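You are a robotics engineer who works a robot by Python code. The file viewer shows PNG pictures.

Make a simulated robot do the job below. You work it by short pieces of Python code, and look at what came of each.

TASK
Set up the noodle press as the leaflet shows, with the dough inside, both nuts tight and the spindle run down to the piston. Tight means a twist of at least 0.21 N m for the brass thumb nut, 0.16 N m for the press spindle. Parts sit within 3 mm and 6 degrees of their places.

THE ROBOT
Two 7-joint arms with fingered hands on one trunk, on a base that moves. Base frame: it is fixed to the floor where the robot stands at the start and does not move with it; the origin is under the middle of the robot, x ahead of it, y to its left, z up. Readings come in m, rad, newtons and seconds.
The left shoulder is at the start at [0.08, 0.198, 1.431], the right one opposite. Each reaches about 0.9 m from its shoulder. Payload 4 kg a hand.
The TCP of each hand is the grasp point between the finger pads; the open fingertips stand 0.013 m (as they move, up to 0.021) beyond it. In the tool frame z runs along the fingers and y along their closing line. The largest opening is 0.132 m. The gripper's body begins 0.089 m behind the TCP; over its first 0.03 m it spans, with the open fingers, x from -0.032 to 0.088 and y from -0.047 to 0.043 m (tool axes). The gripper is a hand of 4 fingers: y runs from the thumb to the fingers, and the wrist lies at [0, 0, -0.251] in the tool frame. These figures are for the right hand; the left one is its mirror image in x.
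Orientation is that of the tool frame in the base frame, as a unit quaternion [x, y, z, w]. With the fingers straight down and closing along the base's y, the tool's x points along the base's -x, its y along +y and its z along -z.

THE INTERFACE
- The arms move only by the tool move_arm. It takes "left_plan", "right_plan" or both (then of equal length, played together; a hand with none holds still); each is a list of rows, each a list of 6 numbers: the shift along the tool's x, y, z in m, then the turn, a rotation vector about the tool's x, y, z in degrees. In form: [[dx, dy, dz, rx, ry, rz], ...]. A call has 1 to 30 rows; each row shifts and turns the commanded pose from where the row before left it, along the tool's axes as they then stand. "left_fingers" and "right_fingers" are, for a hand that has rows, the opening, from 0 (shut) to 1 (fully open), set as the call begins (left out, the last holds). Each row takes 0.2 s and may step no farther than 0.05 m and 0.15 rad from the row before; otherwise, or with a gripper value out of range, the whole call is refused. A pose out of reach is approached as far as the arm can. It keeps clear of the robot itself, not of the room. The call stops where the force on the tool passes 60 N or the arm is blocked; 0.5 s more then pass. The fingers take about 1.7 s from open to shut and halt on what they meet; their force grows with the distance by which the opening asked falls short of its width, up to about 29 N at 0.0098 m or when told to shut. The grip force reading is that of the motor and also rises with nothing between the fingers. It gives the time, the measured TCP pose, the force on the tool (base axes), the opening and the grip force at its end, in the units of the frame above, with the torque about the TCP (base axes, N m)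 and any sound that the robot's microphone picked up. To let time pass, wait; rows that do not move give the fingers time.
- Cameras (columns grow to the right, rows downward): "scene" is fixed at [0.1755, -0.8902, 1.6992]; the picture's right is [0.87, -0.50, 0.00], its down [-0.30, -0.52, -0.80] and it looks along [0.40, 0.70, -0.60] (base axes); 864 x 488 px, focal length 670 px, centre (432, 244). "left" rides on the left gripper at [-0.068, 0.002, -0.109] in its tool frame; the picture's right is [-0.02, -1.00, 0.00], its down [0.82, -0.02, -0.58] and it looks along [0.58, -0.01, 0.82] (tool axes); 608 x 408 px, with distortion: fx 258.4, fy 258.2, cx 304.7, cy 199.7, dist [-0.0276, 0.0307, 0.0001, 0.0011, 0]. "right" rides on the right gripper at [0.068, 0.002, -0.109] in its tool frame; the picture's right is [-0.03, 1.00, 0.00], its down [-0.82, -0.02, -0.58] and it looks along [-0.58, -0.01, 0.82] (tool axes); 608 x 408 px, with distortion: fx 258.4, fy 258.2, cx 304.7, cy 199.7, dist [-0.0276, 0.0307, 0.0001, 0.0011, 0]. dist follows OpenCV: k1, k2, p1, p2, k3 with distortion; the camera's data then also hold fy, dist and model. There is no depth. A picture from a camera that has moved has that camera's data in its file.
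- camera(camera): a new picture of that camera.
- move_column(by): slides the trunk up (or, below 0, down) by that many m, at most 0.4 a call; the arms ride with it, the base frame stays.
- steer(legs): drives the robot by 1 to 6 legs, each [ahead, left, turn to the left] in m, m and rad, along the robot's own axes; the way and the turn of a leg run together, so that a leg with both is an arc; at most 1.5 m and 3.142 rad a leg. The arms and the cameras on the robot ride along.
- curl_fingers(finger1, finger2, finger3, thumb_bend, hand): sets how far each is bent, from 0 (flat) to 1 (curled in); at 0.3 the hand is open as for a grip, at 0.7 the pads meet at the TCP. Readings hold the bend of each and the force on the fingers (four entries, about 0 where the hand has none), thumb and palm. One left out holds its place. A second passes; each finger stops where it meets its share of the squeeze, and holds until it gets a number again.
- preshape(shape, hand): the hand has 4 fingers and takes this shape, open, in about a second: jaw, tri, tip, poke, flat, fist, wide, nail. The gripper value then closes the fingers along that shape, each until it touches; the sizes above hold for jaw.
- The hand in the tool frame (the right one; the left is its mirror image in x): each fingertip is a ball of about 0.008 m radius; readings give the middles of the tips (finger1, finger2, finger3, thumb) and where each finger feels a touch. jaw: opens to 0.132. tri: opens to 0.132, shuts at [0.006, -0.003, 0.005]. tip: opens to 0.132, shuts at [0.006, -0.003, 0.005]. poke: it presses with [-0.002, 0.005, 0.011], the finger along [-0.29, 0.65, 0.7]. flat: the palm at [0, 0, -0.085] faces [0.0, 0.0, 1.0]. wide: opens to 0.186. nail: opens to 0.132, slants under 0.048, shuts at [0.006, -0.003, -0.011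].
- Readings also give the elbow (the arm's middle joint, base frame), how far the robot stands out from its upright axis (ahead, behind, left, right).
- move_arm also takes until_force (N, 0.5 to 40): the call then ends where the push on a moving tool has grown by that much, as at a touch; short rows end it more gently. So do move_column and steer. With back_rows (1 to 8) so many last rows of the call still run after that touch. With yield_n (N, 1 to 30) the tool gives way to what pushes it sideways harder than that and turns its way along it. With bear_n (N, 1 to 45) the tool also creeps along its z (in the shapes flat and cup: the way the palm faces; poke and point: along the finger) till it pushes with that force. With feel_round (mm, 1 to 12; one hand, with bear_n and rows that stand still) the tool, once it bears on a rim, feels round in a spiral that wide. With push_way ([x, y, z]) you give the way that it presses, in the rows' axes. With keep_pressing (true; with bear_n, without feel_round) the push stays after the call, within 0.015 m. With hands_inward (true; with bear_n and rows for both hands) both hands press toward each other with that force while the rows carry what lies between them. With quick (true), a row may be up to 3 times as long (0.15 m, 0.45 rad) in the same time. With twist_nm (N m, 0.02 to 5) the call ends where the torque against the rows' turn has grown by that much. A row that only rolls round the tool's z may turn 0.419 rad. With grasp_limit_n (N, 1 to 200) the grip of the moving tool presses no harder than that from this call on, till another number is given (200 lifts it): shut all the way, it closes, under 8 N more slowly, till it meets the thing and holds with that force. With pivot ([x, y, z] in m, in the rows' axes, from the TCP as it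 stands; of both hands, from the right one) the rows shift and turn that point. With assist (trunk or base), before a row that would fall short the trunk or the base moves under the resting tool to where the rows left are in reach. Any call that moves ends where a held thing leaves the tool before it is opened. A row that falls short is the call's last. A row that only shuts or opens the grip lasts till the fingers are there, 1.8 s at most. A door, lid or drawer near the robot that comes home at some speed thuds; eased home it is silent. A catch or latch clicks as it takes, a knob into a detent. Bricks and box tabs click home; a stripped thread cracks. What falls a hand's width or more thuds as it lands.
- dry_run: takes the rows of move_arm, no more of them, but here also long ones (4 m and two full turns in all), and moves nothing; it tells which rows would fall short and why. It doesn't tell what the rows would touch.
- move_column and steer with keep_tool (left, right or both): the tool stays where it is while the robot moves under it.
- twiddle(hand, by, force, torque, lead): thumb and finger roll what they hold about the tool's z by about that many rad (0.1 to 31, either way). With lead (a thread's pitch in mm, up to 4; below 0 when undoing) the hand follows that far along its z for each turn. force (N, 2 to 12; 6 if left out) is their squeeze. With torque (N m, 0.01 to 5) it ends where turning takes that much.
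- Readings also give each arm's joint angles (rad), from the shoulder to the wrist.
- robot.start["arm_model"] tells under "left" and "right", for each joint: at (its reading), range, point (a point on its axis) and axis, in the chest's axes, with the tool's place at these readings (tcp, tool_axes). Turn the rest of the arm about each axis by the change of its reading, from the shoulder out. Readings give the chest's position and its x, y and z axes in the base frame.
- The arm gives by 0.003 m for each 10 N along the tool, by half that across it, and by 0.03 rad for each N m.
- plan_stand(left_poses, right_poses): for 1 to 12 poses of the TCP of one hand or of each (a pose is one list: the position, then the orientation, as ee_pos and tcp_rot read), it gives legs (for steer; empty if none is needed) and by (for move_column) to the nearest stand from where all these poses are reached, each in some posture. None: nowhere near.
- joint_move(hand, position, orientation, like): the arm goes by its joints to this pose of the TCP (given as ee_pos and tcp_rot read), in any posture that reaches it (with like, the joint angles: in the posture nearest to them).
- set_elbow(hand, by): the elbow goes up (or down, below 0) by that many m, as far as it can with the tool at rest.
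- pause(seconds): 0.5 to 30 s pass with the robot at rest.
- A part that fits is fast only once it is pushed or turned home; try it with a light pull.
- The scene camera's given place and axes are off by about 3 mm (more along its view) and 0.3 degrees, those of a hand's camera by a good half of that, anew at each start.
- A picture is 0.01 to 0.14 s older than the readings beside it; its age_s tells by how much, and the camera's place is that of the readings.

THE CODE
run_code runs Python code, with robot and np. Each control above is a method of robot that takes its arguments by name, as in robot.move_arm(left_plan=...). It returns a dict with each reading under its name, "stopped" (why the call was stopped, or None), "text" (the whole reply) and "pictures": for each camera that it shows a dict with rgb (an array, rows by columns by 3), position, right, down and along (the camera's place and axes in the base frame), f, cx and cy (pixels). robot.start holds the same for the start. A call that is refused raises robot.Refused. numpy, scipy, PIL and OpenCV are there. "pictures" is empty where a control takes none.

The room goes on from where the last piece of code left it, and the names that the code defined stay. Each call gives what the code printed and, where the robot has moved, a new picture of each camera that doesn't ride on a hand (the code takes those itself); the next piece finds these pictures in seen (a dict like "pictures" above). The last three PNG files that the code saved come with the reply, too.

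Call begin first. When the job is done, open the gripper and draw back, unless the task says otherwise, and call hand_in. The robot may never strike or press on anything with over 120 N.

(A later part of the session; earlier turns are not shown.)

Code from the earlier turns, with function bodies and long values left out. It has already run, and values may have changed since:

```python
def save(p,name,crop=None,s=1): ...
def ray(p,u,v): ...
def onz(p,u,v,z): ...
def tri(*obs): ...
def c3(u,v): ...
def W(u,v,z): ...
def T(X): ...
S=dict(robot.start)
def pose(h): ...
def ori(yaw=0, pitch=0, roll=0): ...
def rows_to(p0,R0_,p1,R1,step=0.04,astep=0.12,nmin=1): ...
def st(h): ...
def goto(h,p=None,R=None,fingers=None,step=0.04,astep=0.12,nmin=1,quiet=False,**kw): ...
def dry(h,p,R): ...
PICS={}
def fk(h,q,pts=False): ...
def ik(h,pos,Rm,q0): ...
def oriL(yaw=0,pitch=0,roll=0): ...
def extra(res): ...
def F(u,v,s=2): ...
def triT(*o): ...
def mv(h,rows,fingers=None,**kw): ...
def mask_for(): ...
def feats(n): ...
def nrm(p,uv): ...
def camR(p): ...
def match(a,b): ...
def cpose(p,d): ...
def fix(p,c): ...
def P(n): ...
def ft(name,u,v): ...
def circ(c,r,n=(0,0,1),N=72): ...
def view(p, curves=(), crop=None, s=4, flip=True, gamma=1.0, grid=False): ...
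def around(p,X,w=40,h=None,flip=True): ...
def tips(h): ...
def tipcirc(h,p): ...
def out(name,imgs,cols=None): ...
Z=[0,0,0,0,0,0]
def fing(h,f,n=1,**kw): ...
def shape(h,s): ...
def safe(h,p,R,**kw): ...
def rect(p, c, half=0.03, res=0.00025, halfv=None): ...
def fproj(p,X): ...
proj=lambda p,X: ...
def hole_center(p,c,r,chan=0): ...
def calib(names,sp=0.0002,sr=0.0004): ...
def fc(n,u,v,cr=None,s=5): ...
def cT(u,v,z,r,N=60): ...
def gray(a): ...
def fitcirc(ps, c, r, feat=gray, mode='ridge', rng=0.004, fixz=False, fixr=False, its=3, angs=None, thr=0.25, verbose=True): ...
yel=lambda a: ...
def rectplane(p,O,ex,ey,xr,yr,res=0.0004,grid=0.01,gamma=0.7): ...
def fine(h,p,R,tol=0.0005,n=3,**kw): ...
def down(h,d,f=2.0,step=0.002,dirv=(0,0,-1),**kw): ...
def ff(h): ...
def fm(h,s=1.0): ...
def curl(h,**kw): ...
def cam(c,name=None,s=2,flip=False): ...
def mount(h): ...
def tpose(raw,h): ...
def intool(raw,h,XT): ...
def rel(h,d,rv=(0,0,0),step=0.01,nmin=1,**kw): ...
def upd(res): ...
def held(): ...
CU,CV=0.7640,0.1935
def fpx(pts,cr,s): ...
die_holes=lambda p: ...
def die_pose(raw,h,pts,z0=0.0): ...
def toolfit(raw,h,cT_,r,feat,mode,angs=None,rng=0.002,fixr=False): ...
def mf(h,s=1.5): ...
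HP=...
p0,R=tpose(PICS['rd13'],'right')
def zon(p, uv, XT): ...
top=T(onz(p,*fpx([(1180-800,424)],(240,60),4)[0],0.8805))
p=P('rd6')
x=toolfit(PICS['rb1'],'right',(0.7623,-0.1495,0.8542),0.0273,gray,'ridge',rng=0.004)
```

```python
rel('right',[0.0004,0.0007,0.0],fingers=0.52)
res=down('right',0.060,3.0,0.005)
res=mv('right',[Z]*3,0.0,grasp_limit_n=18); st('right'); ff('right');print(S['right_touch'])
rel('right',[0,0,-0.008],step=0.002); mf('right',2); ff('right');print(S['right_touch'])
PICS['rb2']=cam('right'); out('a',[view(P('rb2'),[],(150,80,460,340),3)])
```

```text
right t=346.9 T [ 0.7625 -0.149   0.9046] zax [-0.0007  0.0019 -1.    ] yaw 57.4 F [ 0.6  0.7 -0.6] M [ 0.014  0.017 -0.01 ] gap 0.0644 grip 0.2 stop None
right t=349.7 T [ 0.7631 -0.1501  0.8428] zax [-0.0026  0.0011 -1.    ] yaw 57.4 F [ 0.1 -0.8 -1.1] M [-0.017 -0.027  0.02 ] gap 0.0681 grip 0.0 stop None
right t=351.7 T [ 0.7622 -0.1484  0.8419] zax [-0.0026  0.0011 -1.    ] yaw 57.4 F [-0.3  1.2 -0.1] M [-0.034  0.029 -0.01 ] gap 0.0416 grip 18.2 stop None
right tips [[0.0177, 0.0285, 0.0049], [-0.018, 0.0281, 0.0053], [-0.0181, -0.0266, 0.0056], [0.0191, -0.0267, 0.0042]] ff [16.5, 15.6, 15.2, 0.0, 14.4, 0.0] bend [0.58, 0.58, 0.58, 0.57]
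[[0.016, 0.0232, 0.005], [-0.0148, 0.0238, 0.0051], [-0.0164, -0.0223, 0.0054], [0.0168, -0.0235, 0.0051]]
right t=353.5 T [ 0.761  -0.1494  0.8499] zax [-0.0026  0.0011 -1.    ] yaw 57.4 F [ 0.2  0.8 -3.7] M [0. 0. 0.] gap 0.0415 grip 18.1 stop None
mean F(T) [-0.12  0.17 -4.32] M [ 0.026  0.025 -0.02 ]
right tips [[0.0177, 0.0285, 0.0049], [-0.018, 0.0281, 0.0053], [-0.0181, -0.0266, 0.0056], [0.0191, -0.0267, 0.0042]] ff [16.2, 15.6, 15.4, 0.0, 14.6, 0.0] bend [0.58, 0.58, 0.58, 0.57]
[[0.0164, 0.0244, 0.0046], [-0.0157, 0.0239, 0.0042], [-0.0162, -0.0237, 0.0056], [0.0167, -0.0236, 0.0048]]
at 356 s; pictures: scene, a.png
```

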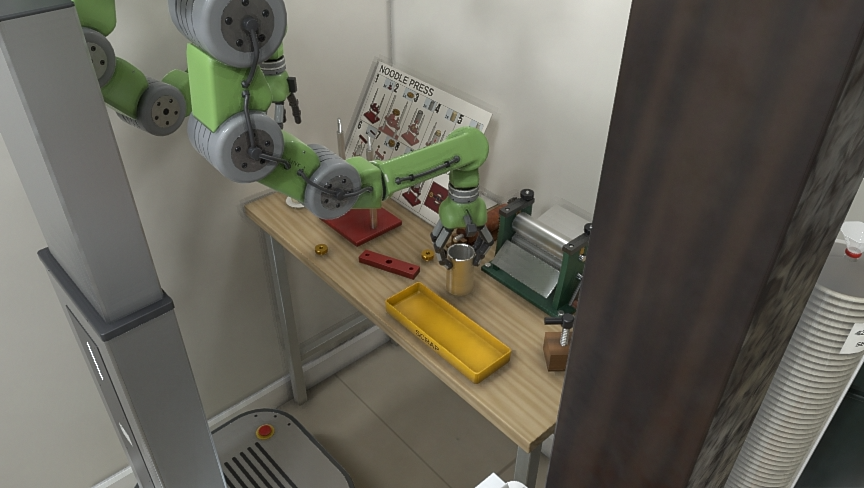

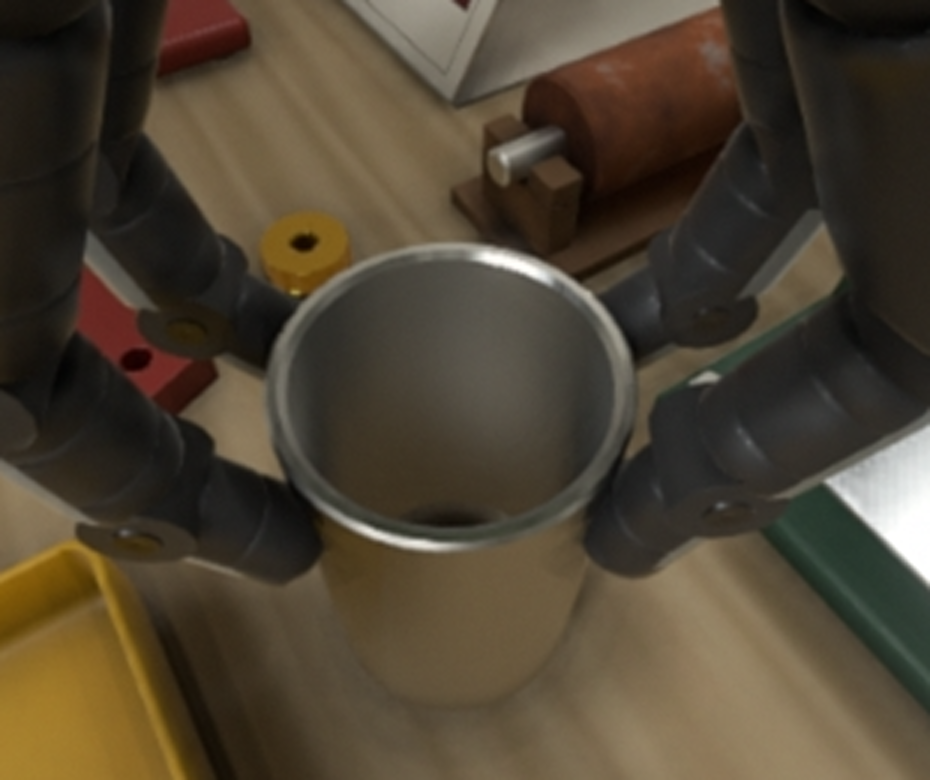

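```python
CU,CV=0.7640,0.1940
for tgt,stp in(((0.762,-0.149,0.90),0.01),((0.78,-0.02,1.118),0.02),((CU,CV,1.118),0.015)):
    r_=safe('right',W(*tgt),ori(57.5),step=stp); cam('right')
    if r_ is None or not held(): break
ff('right')
if r_ is not None and held():
    res=down('right',0.10,3.0,0.005); PICS['rb3']=cam('right'); print(intool(PICS['rb3'],'right',(CU,CV,0.8805)))
    if held():
        res=down('right',0.042,3.0,0.005); PICS['rb4']=cam('right'); PICS['lb4']=cam('left'); print(intool(PICS['rb4'],'right',(CU,CV,0.8805)))
        p0,R=tpose(PICS['rb4'],'right'); zz=R.apply([0,0,1])
        cur=[cT(CU,CV,0.8805,0.0383),circ(p0+zz*0.0805,0.029,zz),circ(p0-zz*0.0115,0.029,zz)]
        out('a',[view(P('rb4'),cur,(220,150,400,370),4,gamma=0.7),view(P('lb4'),cur,(250,40,400,220),5,gamma=0.7)])
```

```text
right t=357.1 T [ 0.7624 -0.1488  0.9008] zax [-0.0033 -0.0078 -1.    ] yaw 58.0 F [-0.8 -0.8 -3.7] M [-0.022  0.036  0.03 ] gap 0.0417 grip 18.2 stop None
right t=361.0 T [ 0.7806 -0.0195  1.1189] zax [ 0.0019  0.0007 -1.    ] yaw 57.3 F [-0.1 -0.9 -5. ] M [-0.005 -0.019 -0.02 ] gap 0.0415 grip 17.8 stop None
right t=365.2 T [0.7651 0.1944 1.1187] zax [-0.0004  0.0063 -1.    ] yaw 57.4 F [-0.1  0.  -3.3] M [-0.005  0.022  0.   ] gap 0.0412 grip 18.1 stop None
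right tips [[0.0177, 0.0285, 0.0049], [-0.018, 0.0281, 0.0053], [-0.0181, -0.0266, 0.0056], [0.0177, -0.0268, 0.0049]] ff [17.4, 17.5, 18.0, 0.1, 18.9, 0.0] bend [0.58, 0.58, 0.59, 0.58]
right t=369.7 T [0.7649 0.1922 1.0189] zax [ 0.0004  0.0045 -1.    ] yaw 57.3 F [-0.5  0.5 -4.5] M [-0.015  0.024  0.01 ] gap 0.0412 grip 17.7 stop None
[0.0008 0.0011 0.1374]
right t=372.0 T [0.7655 0.1929 0.9762] zax [ 0.0011  0.0026 -1.    ] yaw 57.4 F [-0.2 -0.1 -4.6] M [ 0.005  0.019 -0.02 ] gap 0.0412 grip 17.3 stop None
[-0.0002  0.0007  0.0963]
at 372 s; pictures: scene, a.png
```

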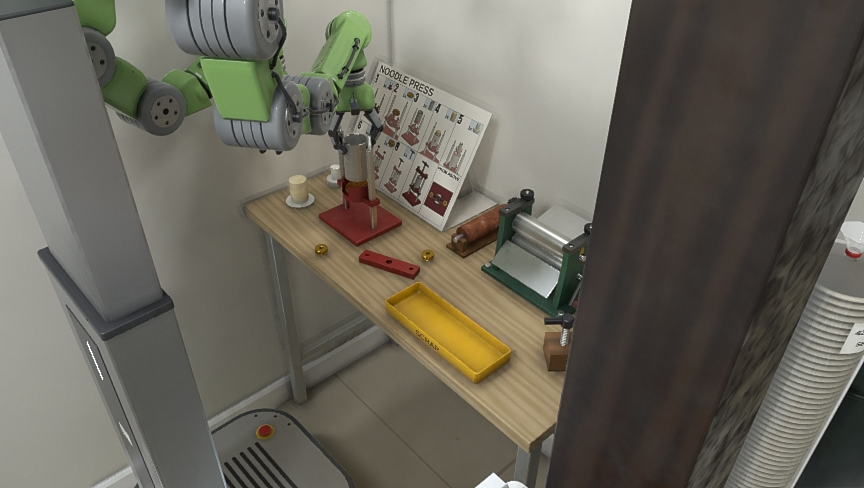

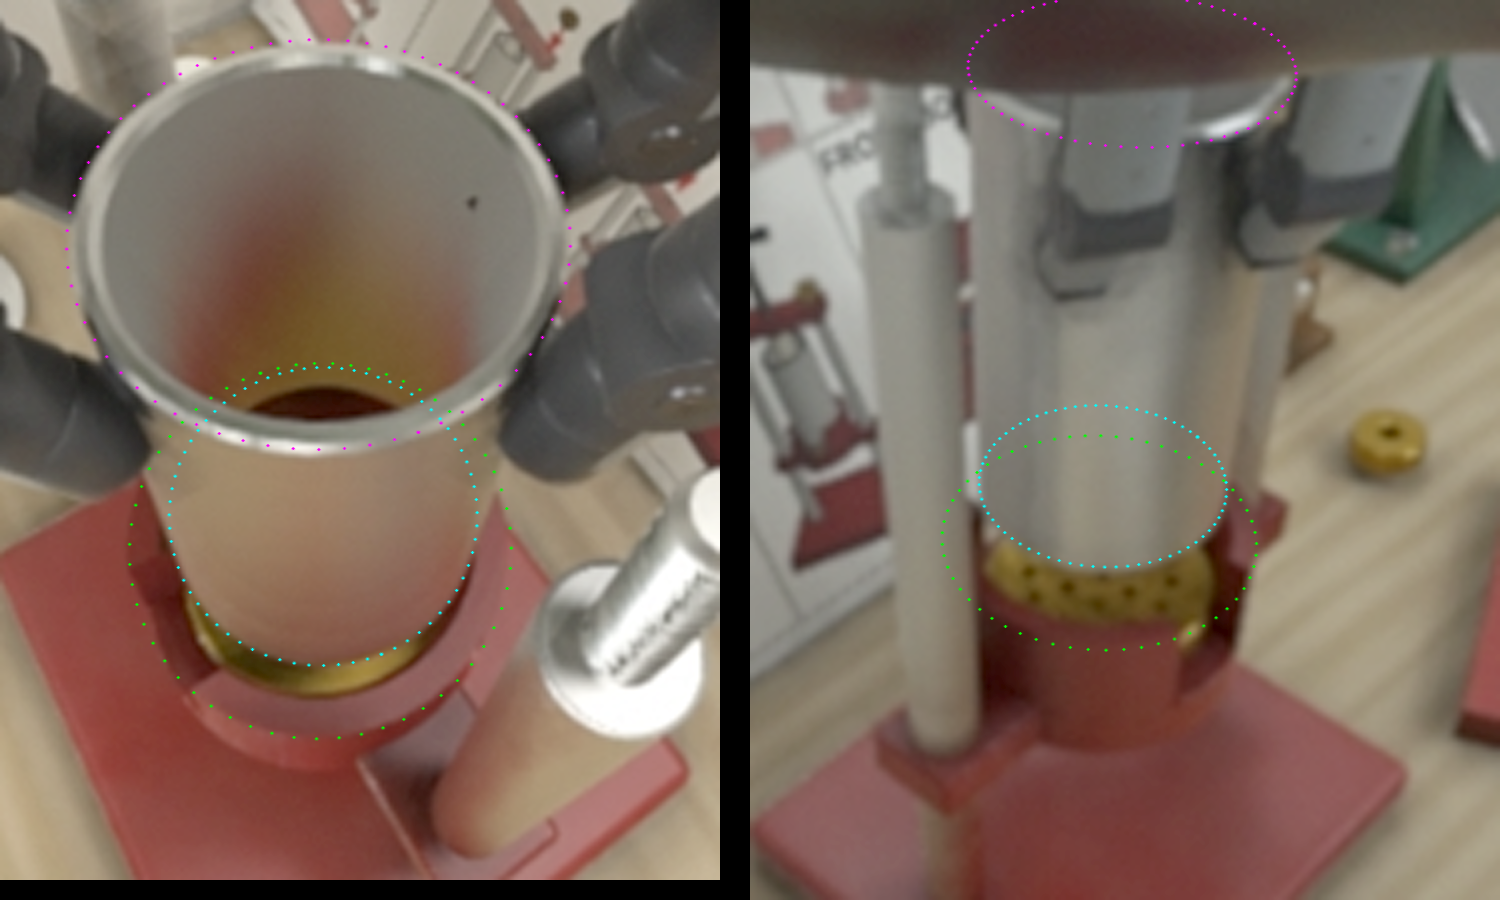

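```python
rel('right',[0.0,0.0004,0.0])
res=down('right',0.038,6.0,0.0015); mf('right',1)
res=mv('right',[Z]*4,bear_n=6); st('right'); print(extra(res)); mf('right',1)
out('a',[view(fix(cam('right'),'r'),[],(220,150,400,370),4,gamma=0.7),view(fix(cam('left'),'l'),[],(250,40,400,220),5,gamma=0.7)])
```

```text
right t=372.7 T [0.7658 0.1935 0.9758] zax [ 0.0004  0.0045 -1.    ] yaw 57.3 F [-0.4 -0.3 -3.6] M [ 0.017 -0.014 -0.02 ] gap 0.0412 grip 18.0 stop None
  >> ["stopped in row 22 (right hand): the force on the tool changed by as much as was asked; the commanded pose now lies on the row's line, as far along as the tool got"]
right t=377.5 T [0.765  0.1939 0.9497] zax [-0.0015  0.0037 -1.    ] yaw 57.4 F [-0.1 -0.7 -3.8] M [ 0.044  0.01  -0.03 ] gap 0.041 grip 17.8 stop stopped in row 22 (right hand): the force on the tool changed by as much as was asked; the commanded pose now lies on the row's line, as far along as the tool got
mean F(T) [-0.09  0.03 -3.91] M [0. 0. 0.]
right t=379.8 T [0.7635 0.1938 0.9484] zax [ 0.0011  0.0026 -1.    ] yaw 57.3 F [-0.1 -0.2  3.1] M [-0.017  0.014 -0.04 ] gap 0.0413 grip 17.8 stop None
["right joints allow a turn about the tool's z of: [2.443, -3.665]", 'stops so far: 1']
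mean F(T) [-1.05  0.4   2.85] M [-0.022  0.036 -0.03 ]
at 381 s; pictures: scene, a.png
```

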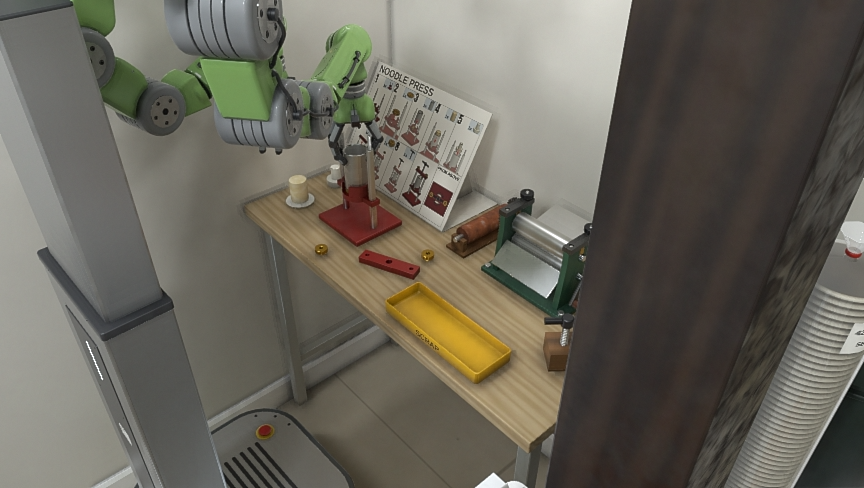

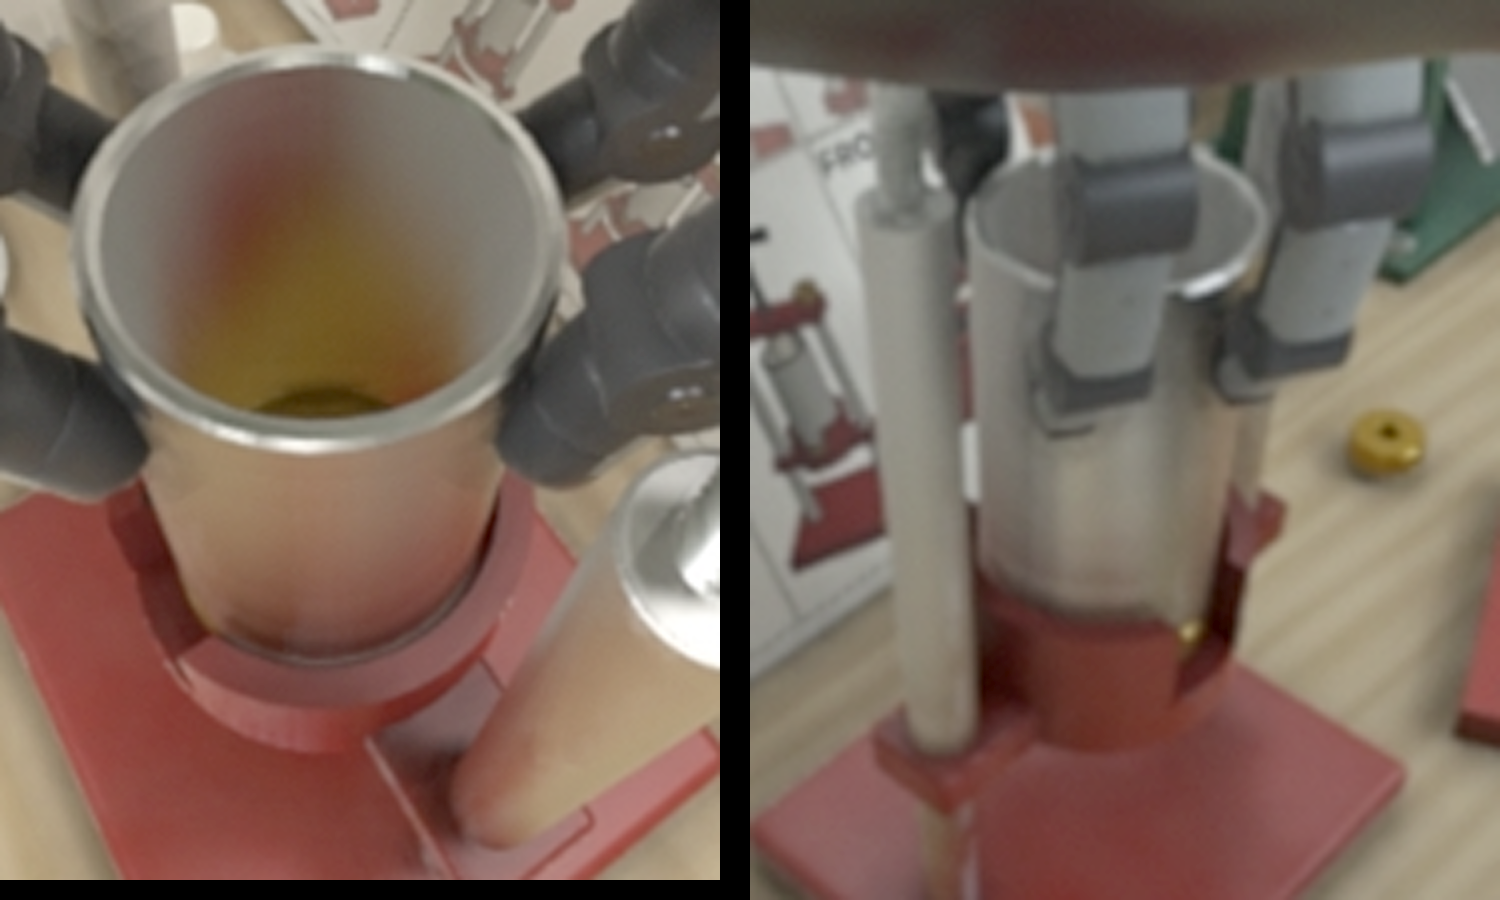

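```python
res=mv('right',[Z]*6,bear_n=14); st('right'); mf('right',1)
a1=view(fix(cam('left'),'l'),[],(270,130,370,200),8,gamma=0.7)
rel('right',[0,0,-0.002])
fing('right',0.55); st('right')
res=down('right',-0.10,3.0,0.005)
PICS['rb5']=cam('right');PICS['lb5']=cam('left')
x=toolfit(PICS['rb5'],'right',(CU,CV,0.960),0.0273,gray,'ridge',rng=0.004)
out('a',[view(P('rb5'),[cT(*x[:3],x[3])],(220,190,400,370),4,gamma=0.7),view(P('lb5'),[cT(*x[:3],x[3])],(250,40,400,220),5,gamma=0.7)]); out('b',[a1])
```

```text
right t=382.5 T [0.7637 0.194  0.948 ] zax [ 0.0022  0.0052 -1.    ] yaw 57.3 F [-2.6 -1.   8.7] M [ 0.004  0.061 -0.02 ] gap 0.0411 grip 18.0 stop None
mean F(T) [-2.48 -1.25  9.01] M [-0.1    0.055 -0.02 ]
right t=384.2 T [0.7637 0.1939 0.9482] zax [ 0.0011  0.0026 -1.    ] yaw 57.3 F [-1.1 -0.3  4.5] M [-0.054  0.075  0.   ] gap 0.0411 grip 17.6 stop None
right t=387.3 T [0.7652 0.1941 0.9541] zax [ 0.0004  0.0045 -1.    ] yaw 57.3 F [ 0.1 -0.2  0.6] M [-0.032 -0.003 -0.02 ] gap 0.072 grip 0.0 stop None
right t=392.4 T [0.7639 0.1936 1.044 ] zax [-0.0004  0.0063 -1.    ] yaw 57.4 F [ 0.4  0.1 -0.1] M [-0.032 -0.003 -0.01 ] gap 0.072 grip 0.1 stop None
fit [0.7647 0.1936 0.96   0.0272] n 68 med res mm 0.22
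  in tool [ 0.0007 -0.0005  0.0845]
at 392 s; pictures: scene, a.png, b.png
```

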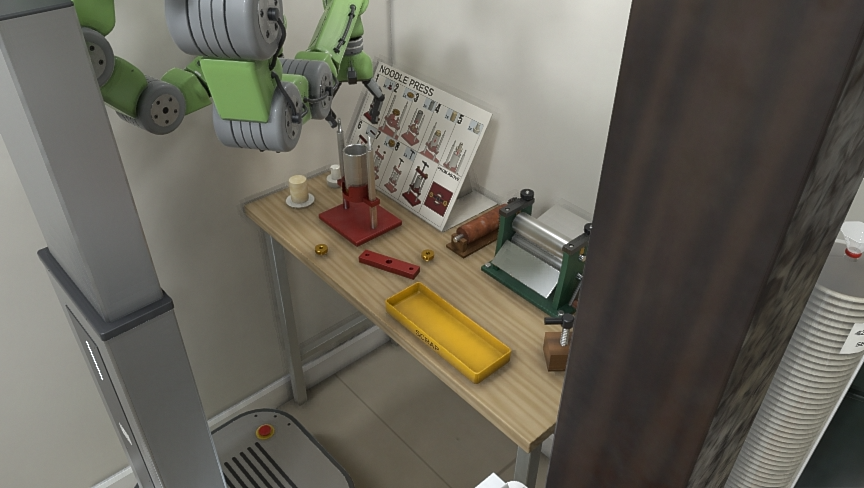

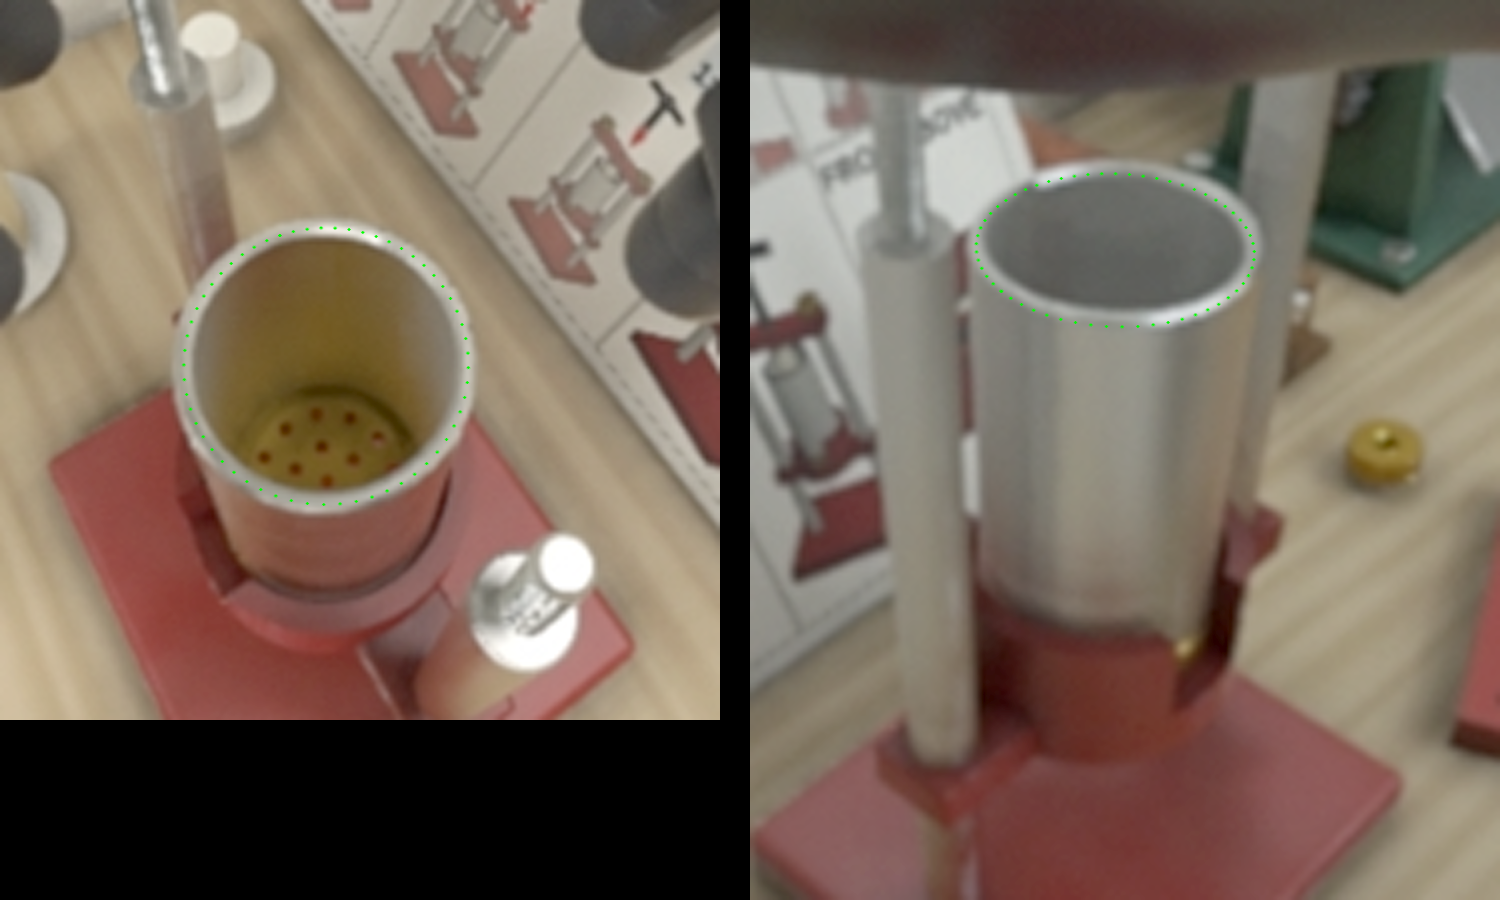

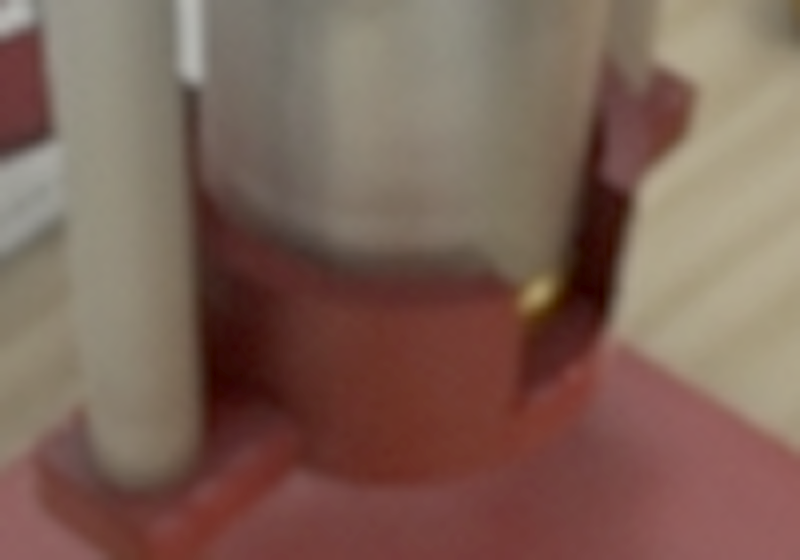

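```python
safe('right',W(0.68,0.08,1.045),ori(40))
safe('right',W(0.66,0.10,0.92),ori(15,10),fingers=0.9)
safe('right',W(0.675,0.165,0.85),ori(12,25))
PICS['rb6']=cam('right')
p=P('rb6')
out('a',[view(p,[],None,2,gamma=0.8)])
out('b',[view(p,[W(0.7345,0.194,z)[None] for z in(0.856,0.868,0.8805)],around(p,W(0.7345,0.194,0.868),60,45),10,gamma=0.7)])
```

```text
right t=393.8 T [0.6805 0.0783 1.0436] zax [ 0.0005 -0.0019 -1.    ] yaw 40.4 F [ 0.5  0.3 -1.7] M [-0.032 -0.003  0.03 ] gap 0.072 grip 0.1 stop None
right t=395.1 T [0.659  0.1016 0.9199] zax [ 0.165   0.0393 -0.9855] yaw 14.5 F [ 0.5 -0.5  0.1] M [ 0.01  -0.002  0.01 ] gap 0.1187 grip 0.0 stop None
right t=396.1 T [0.675  0.1654 0.8498] zax [ 0.4149  0.0924 -0.9052] yaw 12.0 F [0.1 0.3 0.6] M [ 0.    0.   -0.02] gap 0.1188 grip 0.0 stop None
at 396 s; pictures: scene, a.png, b.png
```

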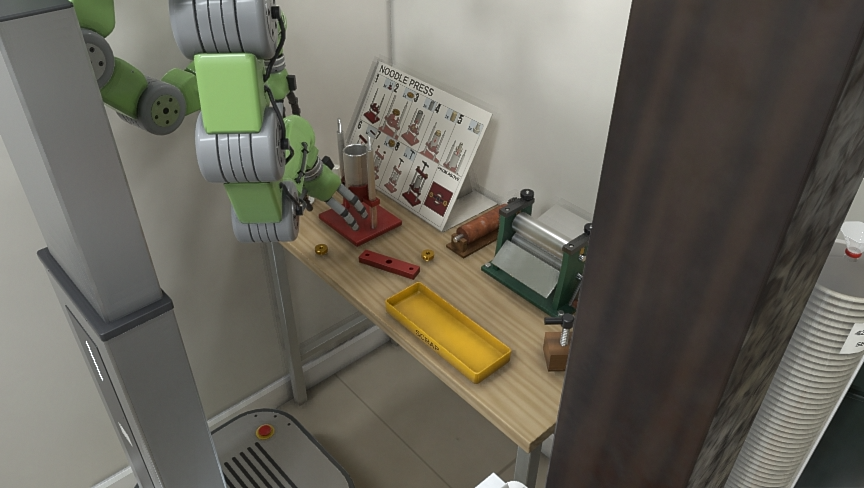

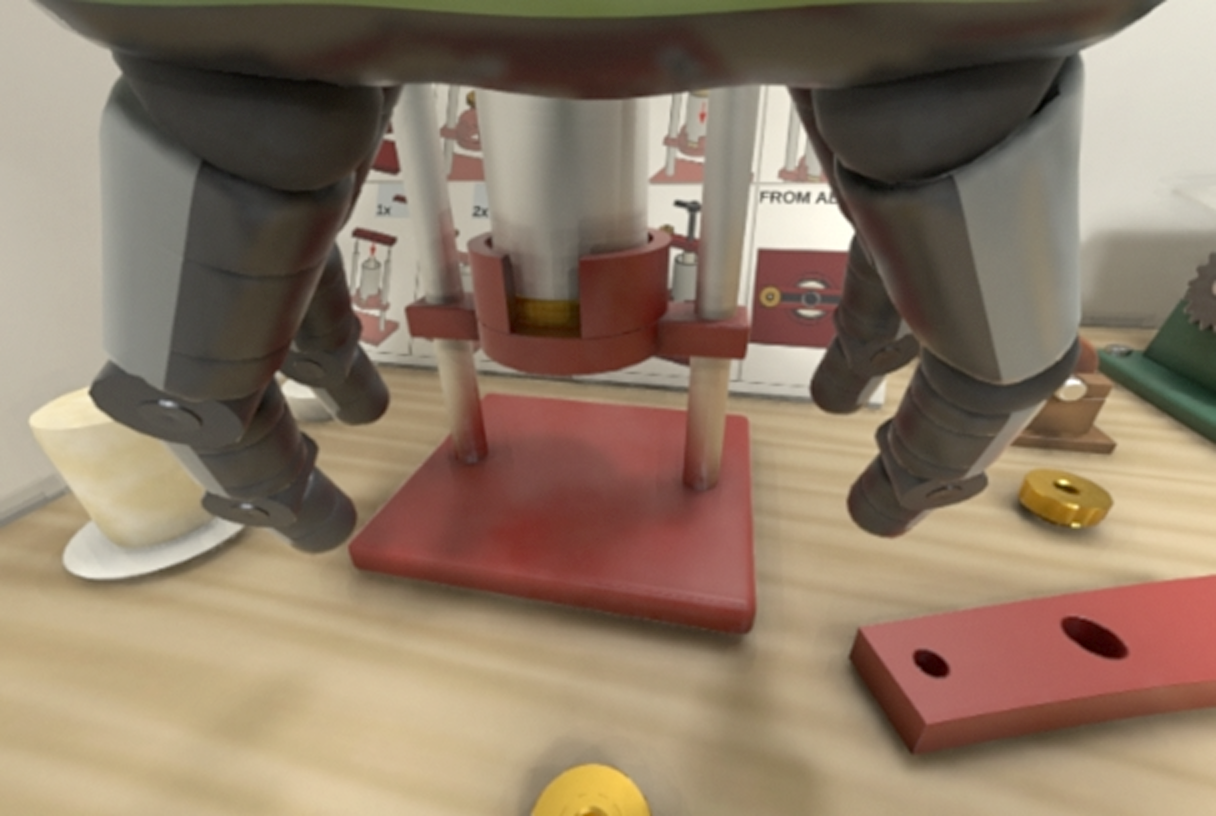

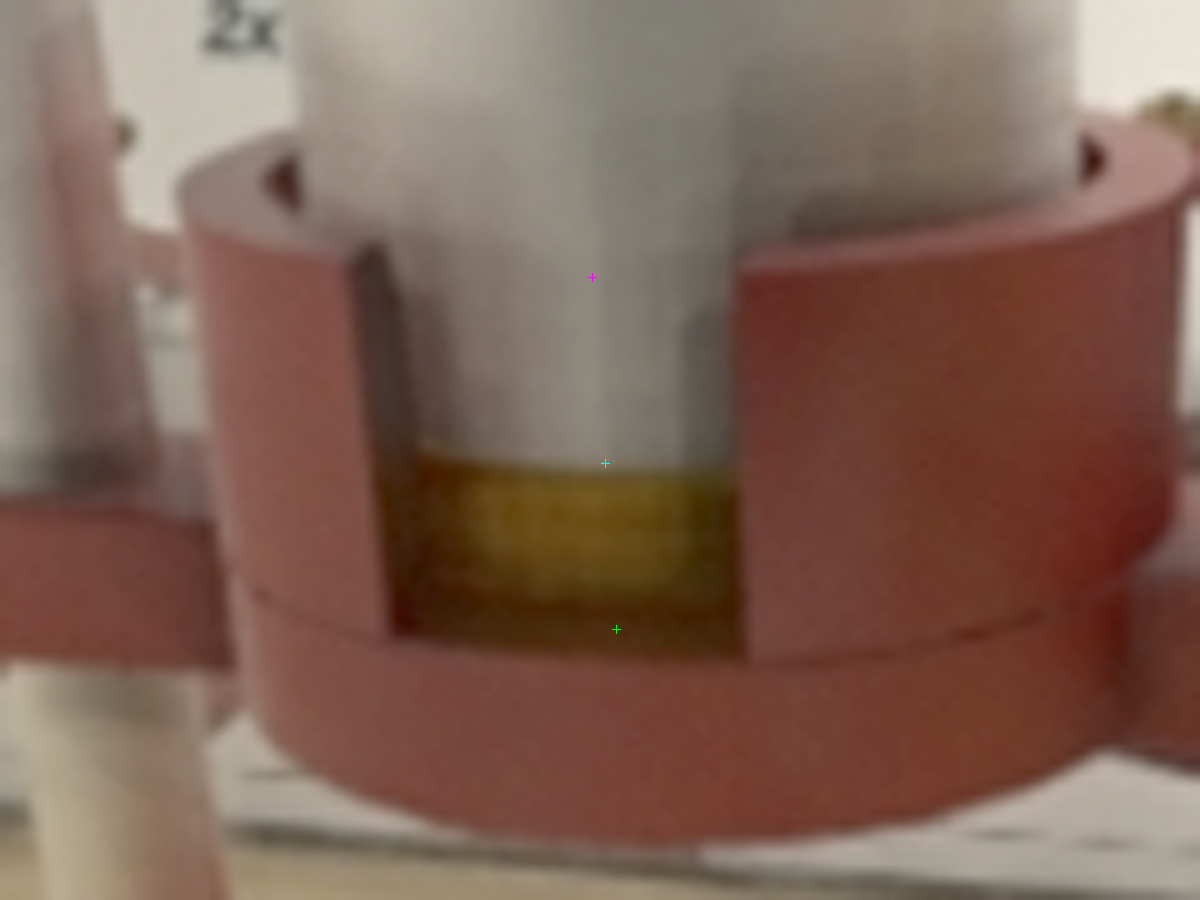

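```python
safe('right',W(0.65,0.12,0.90),ori(15,15))
safe('right',W(0.66,0.02,1.0),ori(58,15))
safe('left',W(0.70,0.32,0.99),oriL(-50,0),fingers=0.55)
safe('left',W(0.70,0.335,0.99),ori(-170,0),astep=0.14)
safe('left',W(0.70,0.345,0.99),ori(-100,0),astep=0.14)
print(S['stands out'],T(S['left_elbow']),S['left_joint angles'])
cam('left','ldo1',flip=True); cam('right','rdo1',flip=True)
```

```text
right t=397.0 T [0.6497 0.1205 0.901 ] zax [ 0.2548  0.0711 -0.9644] yaw 15.1 F [ 0.3 -0.2 -0.5] M [-0.003  0.073  0.02 ] gap 0.1188 grip 0.0 stop None
right t=399.2 T [0.6618 0.0192 1.0012] zax [ 0.1389  0.2167 -0.9663] yaw 57.6 F [0.3 0.2 0.5] M [-0.014 -0.017  0.   ] gap 0.1188 grip 0.0 stop None
left t=400.9 T [0.6996 0.3198 0.9866] zax [-0.0011 -0.0017 -1.    ] yaw 130.1 F [ 0.1 -0.1  0.8] M [-0.015  0.024  0.   ] gap 0.0647 grip 0.1 stop None
left t=403.1 T [0.7008 0.3346 0.9896] zax [-0.006   0.0002 -1.    ] yaw -170.0 F [-0.7 -0.2 -0.1] M [-0.007  0.012  0.04 ] gap 0.0724 grip 0.0 stop None
left t=405.9 T [0.7004 0.3446 0.9896] zax [ 0.0078  0.0027 -1.    ] yaw -100.3 F [ 0.3 -0.1 -0.1] M [0.014 0.017 0.   ] gap 0.0724 grip 0.0 stop None
[0.503, 0.275, 0.328, 0.295] [0.3948 0.2844 1.2144] [0.199, -0.663, 1.503, 0.935, 0.78, -2.206, 0.403]
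at 406 s; pictures: scene, ldo1.png, rdo1.png
```

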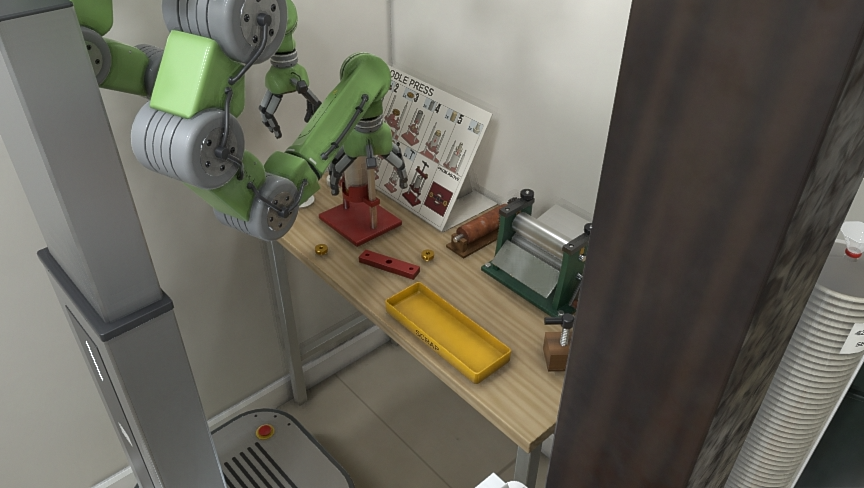

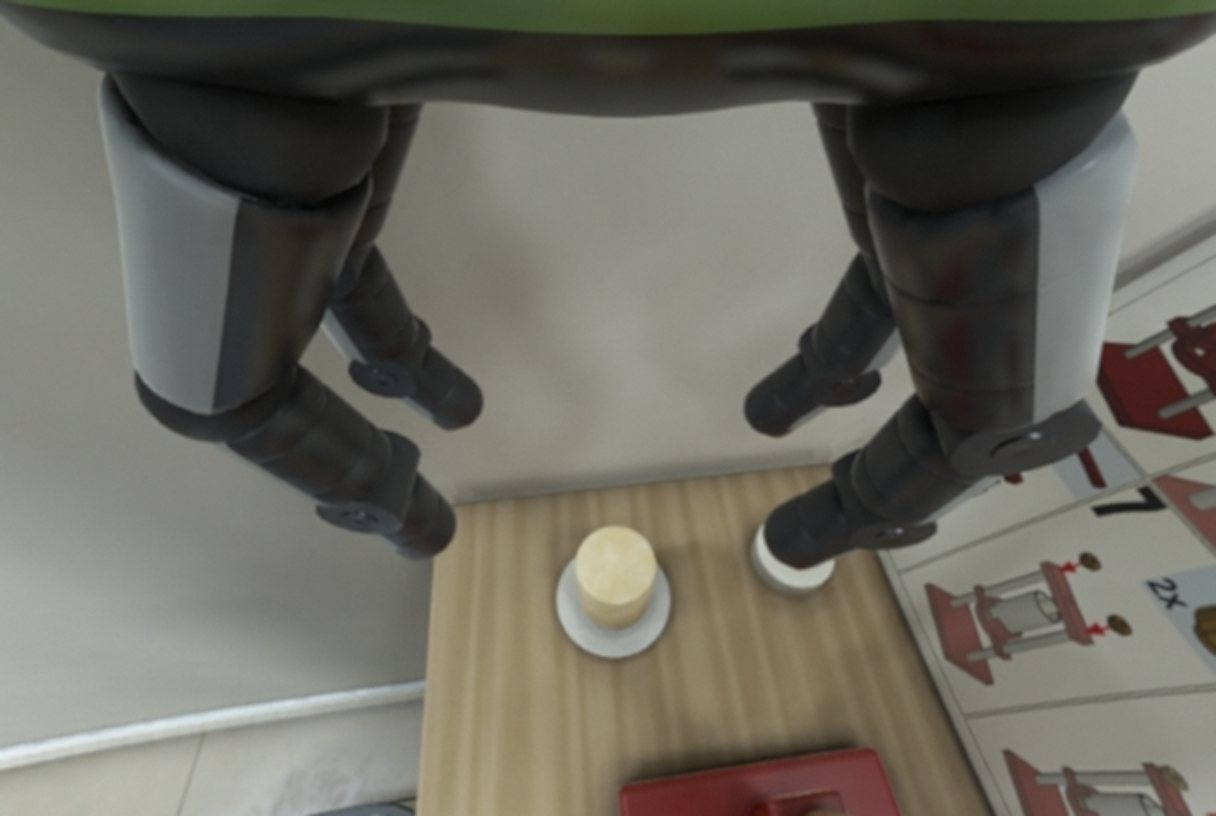

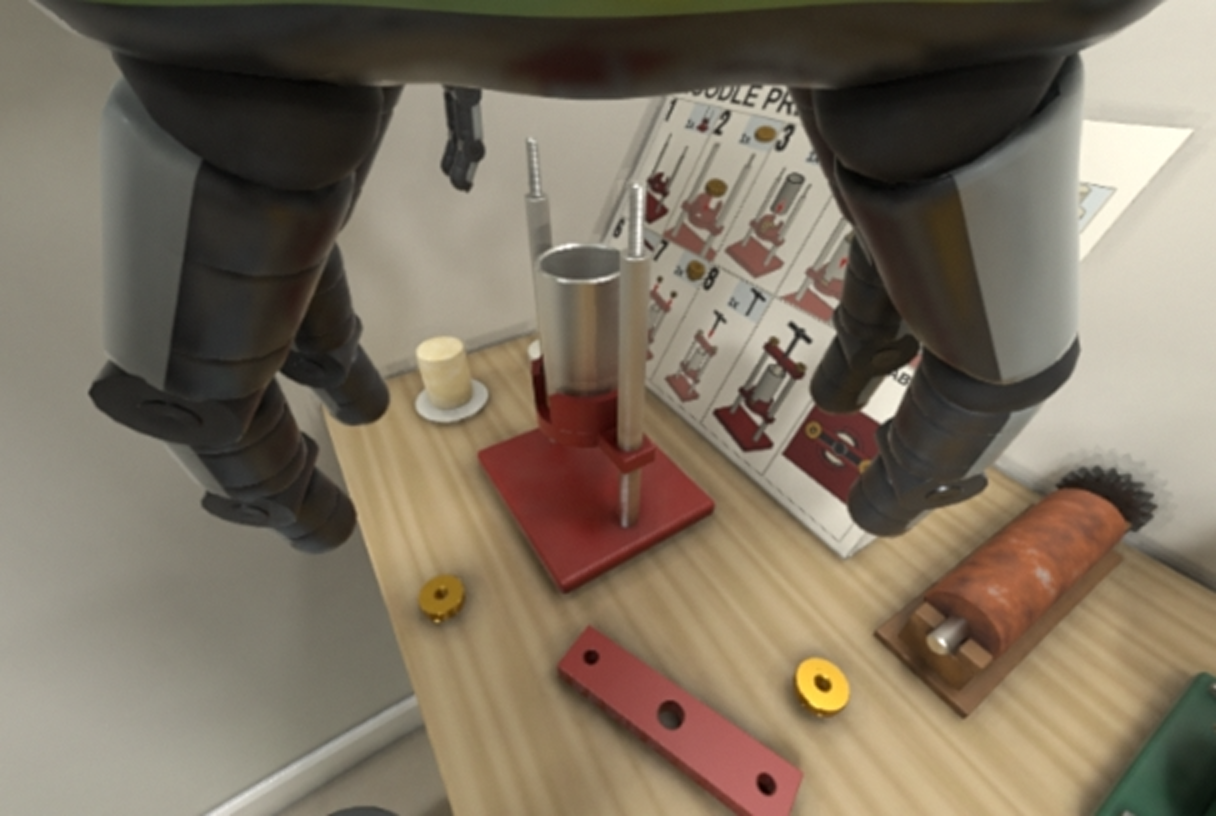

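```python
print('table left edge',[T(onz(P('ldo1'),*F(*uv),0.762)) for uv in[(460,504),(650,484),(828,464)]])
for z in(0.0,0.06,0.08,0.1): print('baseboard',z,[T(onz(P('ldo1'),*F(*uv),z))[1].round(3) for uv in[(10,745),(410,683),(10,768),(410,700)]])
print('dough top',triT(ft('ldo1',616,563),ft('rdo1',440,350),ft('l6',488,609),ft('l3',497,729),ft('rn1',523,165)))
print('piston top',triT(ft('l6',349,490),ft('l3',483,549),ft('l2',479,686),ft('rn1',671,129),ft('l1',942,603)))
xdo=fitcirc([P('ldo1'),P('l6'),P('l3')],(0.711,0.3735,0.823),0.022,gray,'down',rng=0.003)
cur=[cT(*xdo[:3],xdo[3]),cT(*xdo[:2],0.767,xdo[3]),cT(0.83,0.38,0.81,0.011),cT(0.83,0.38,0.778,0.0245),cT(0.83,0.38,0.762,0.0245)]
out('a',[view(P(n),cur,around(P(n),W(0.711,0.3735,0.80),42,42),5) for n in('ldo1','l6','rn1','rdo1')]+[view(P(n),cur,around(P(n),W(0.83,0.38,0.785),42,42),5) for n in('l1','l6','rn1','l2')],4)
```

```text
table left edge [array([0.6125, 0.4538, 0.762 ]), array([0.7492, 0.4495, 0.762 ]), array([0.8857, 0.4459, 0.762 ])]
baseboard 0.0 [np.float64(0.506), np.float64(0.484), np.float64(0.471), np.float64(0.455)]
baseboard 0.06 [np.float64(0.494), np.float64(0.473), np.float64(0.461), np.float64(0.446)]
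baseboard 0.08 [np.float64(0.49), np.float64(0.469), np.float64(0.457), np.float64(0.442)]
baseboard 0.1 [np.float64(0.486), np.float64(0.466), np.float64(0.454), np.float64(0.439)]
dough top (array([0.7104, 0.3729, 0.8228]), array([1.2, 1.5, 0.6, 1.6, 1. ]))
piston top (array([0.8301, 0.3815, 0.8101]), array([0.7, 0.5, 0.5, 0.9, 1.9]))
fit [0.7094 0.3728 0.8269 0.0215] n 207 med res mm 0.22
at 406 s; pictures: a.png
```

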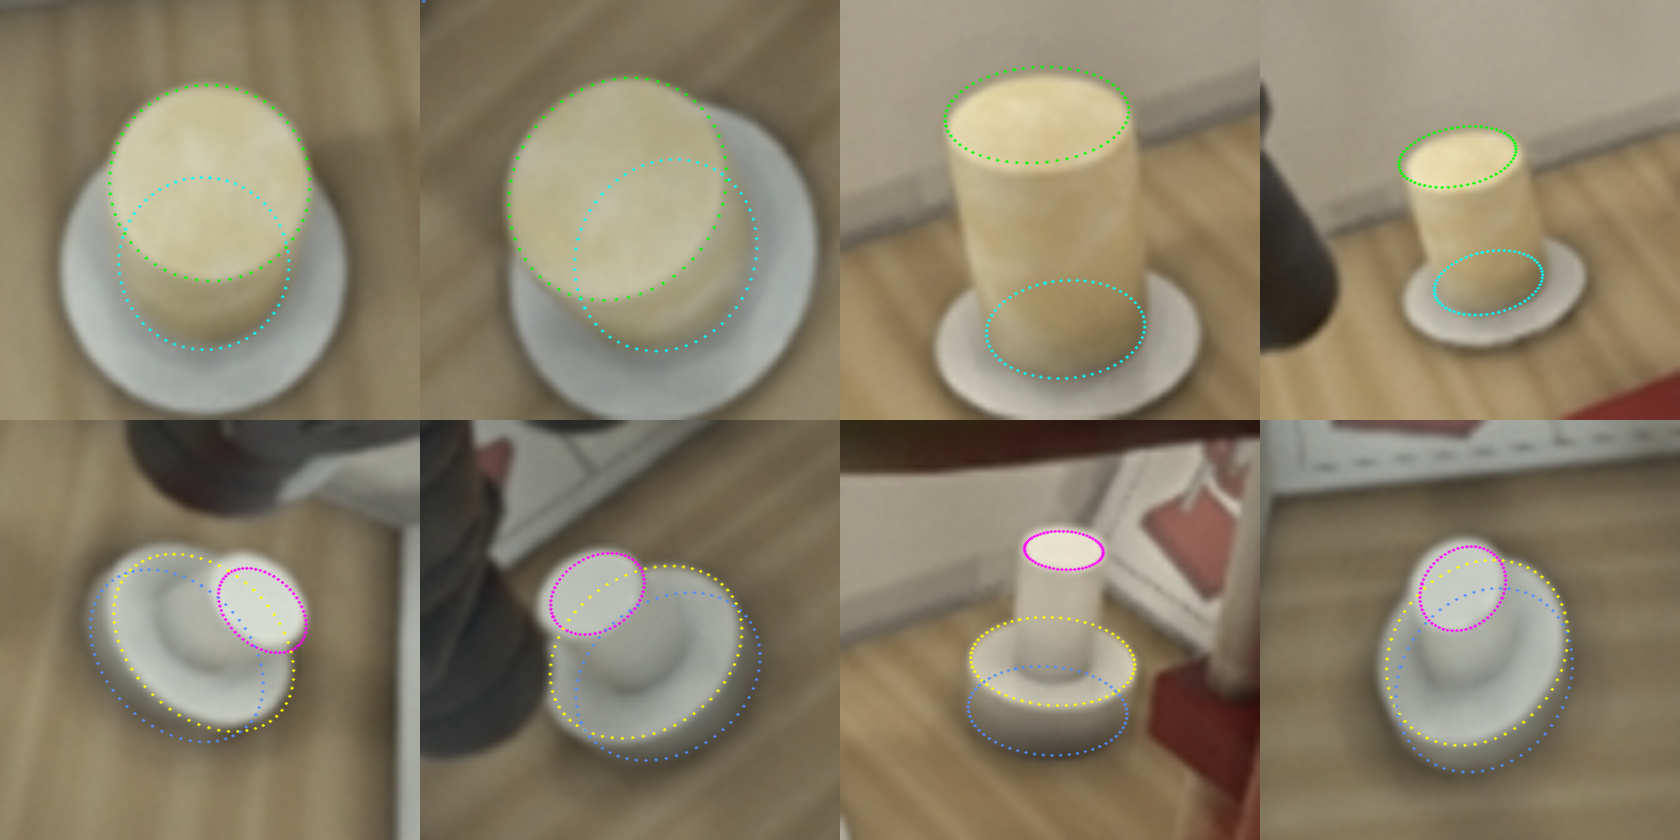

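```python
r_=safe('left',W(0.7102,0.3728,0.88),ori(-92,0),fingers=0.42,until_force=4)
print(S['stands out'],T(S['left_elbow']))
PICS['ldo2']=cam('left')
x=toolfit(PICS['ldo2'],'left',(0.7102,0.3728,0.824),0.0215,gray,'down',rng=0.003)
p=P('ldo2');out('a',[view(p,[cT(*x[:3],x[3])]+tipcirc('left',p),None,2)]); ff('left')
```

```text
left t=410.9 T [0.7091 0.373  0.8803] zax [-0.0048 -0.0036 -1.    ] yaw -92.1 F [ 0.2 -0.4  0.5] M [0.032 0.003 0.04 ] gap 0.0551 grip 0.0 stop None
[0.506, 0.275, 0.354, 0.295] [0.415  0.2927 1.1754]
fit [0.7086 0.3748 0.824  0.0215] n 71 med res mm 0.06
  in tool [0.0019 0.0006 0.0546]
left tips [[-0.0177, 0.0348, 0.0051], [0.0186, 0.0355, 0.0064], [0.0175, -0.0349, 0.0054], [-0.0183, -0.0361, 0.0044]] ff [0.1, 0.1, 0.0, 0.0, 0.0, 0.1] bend [0.53, 0.53, 0.53, 0.53]
at 411 s; pictures: scene, a.png
```

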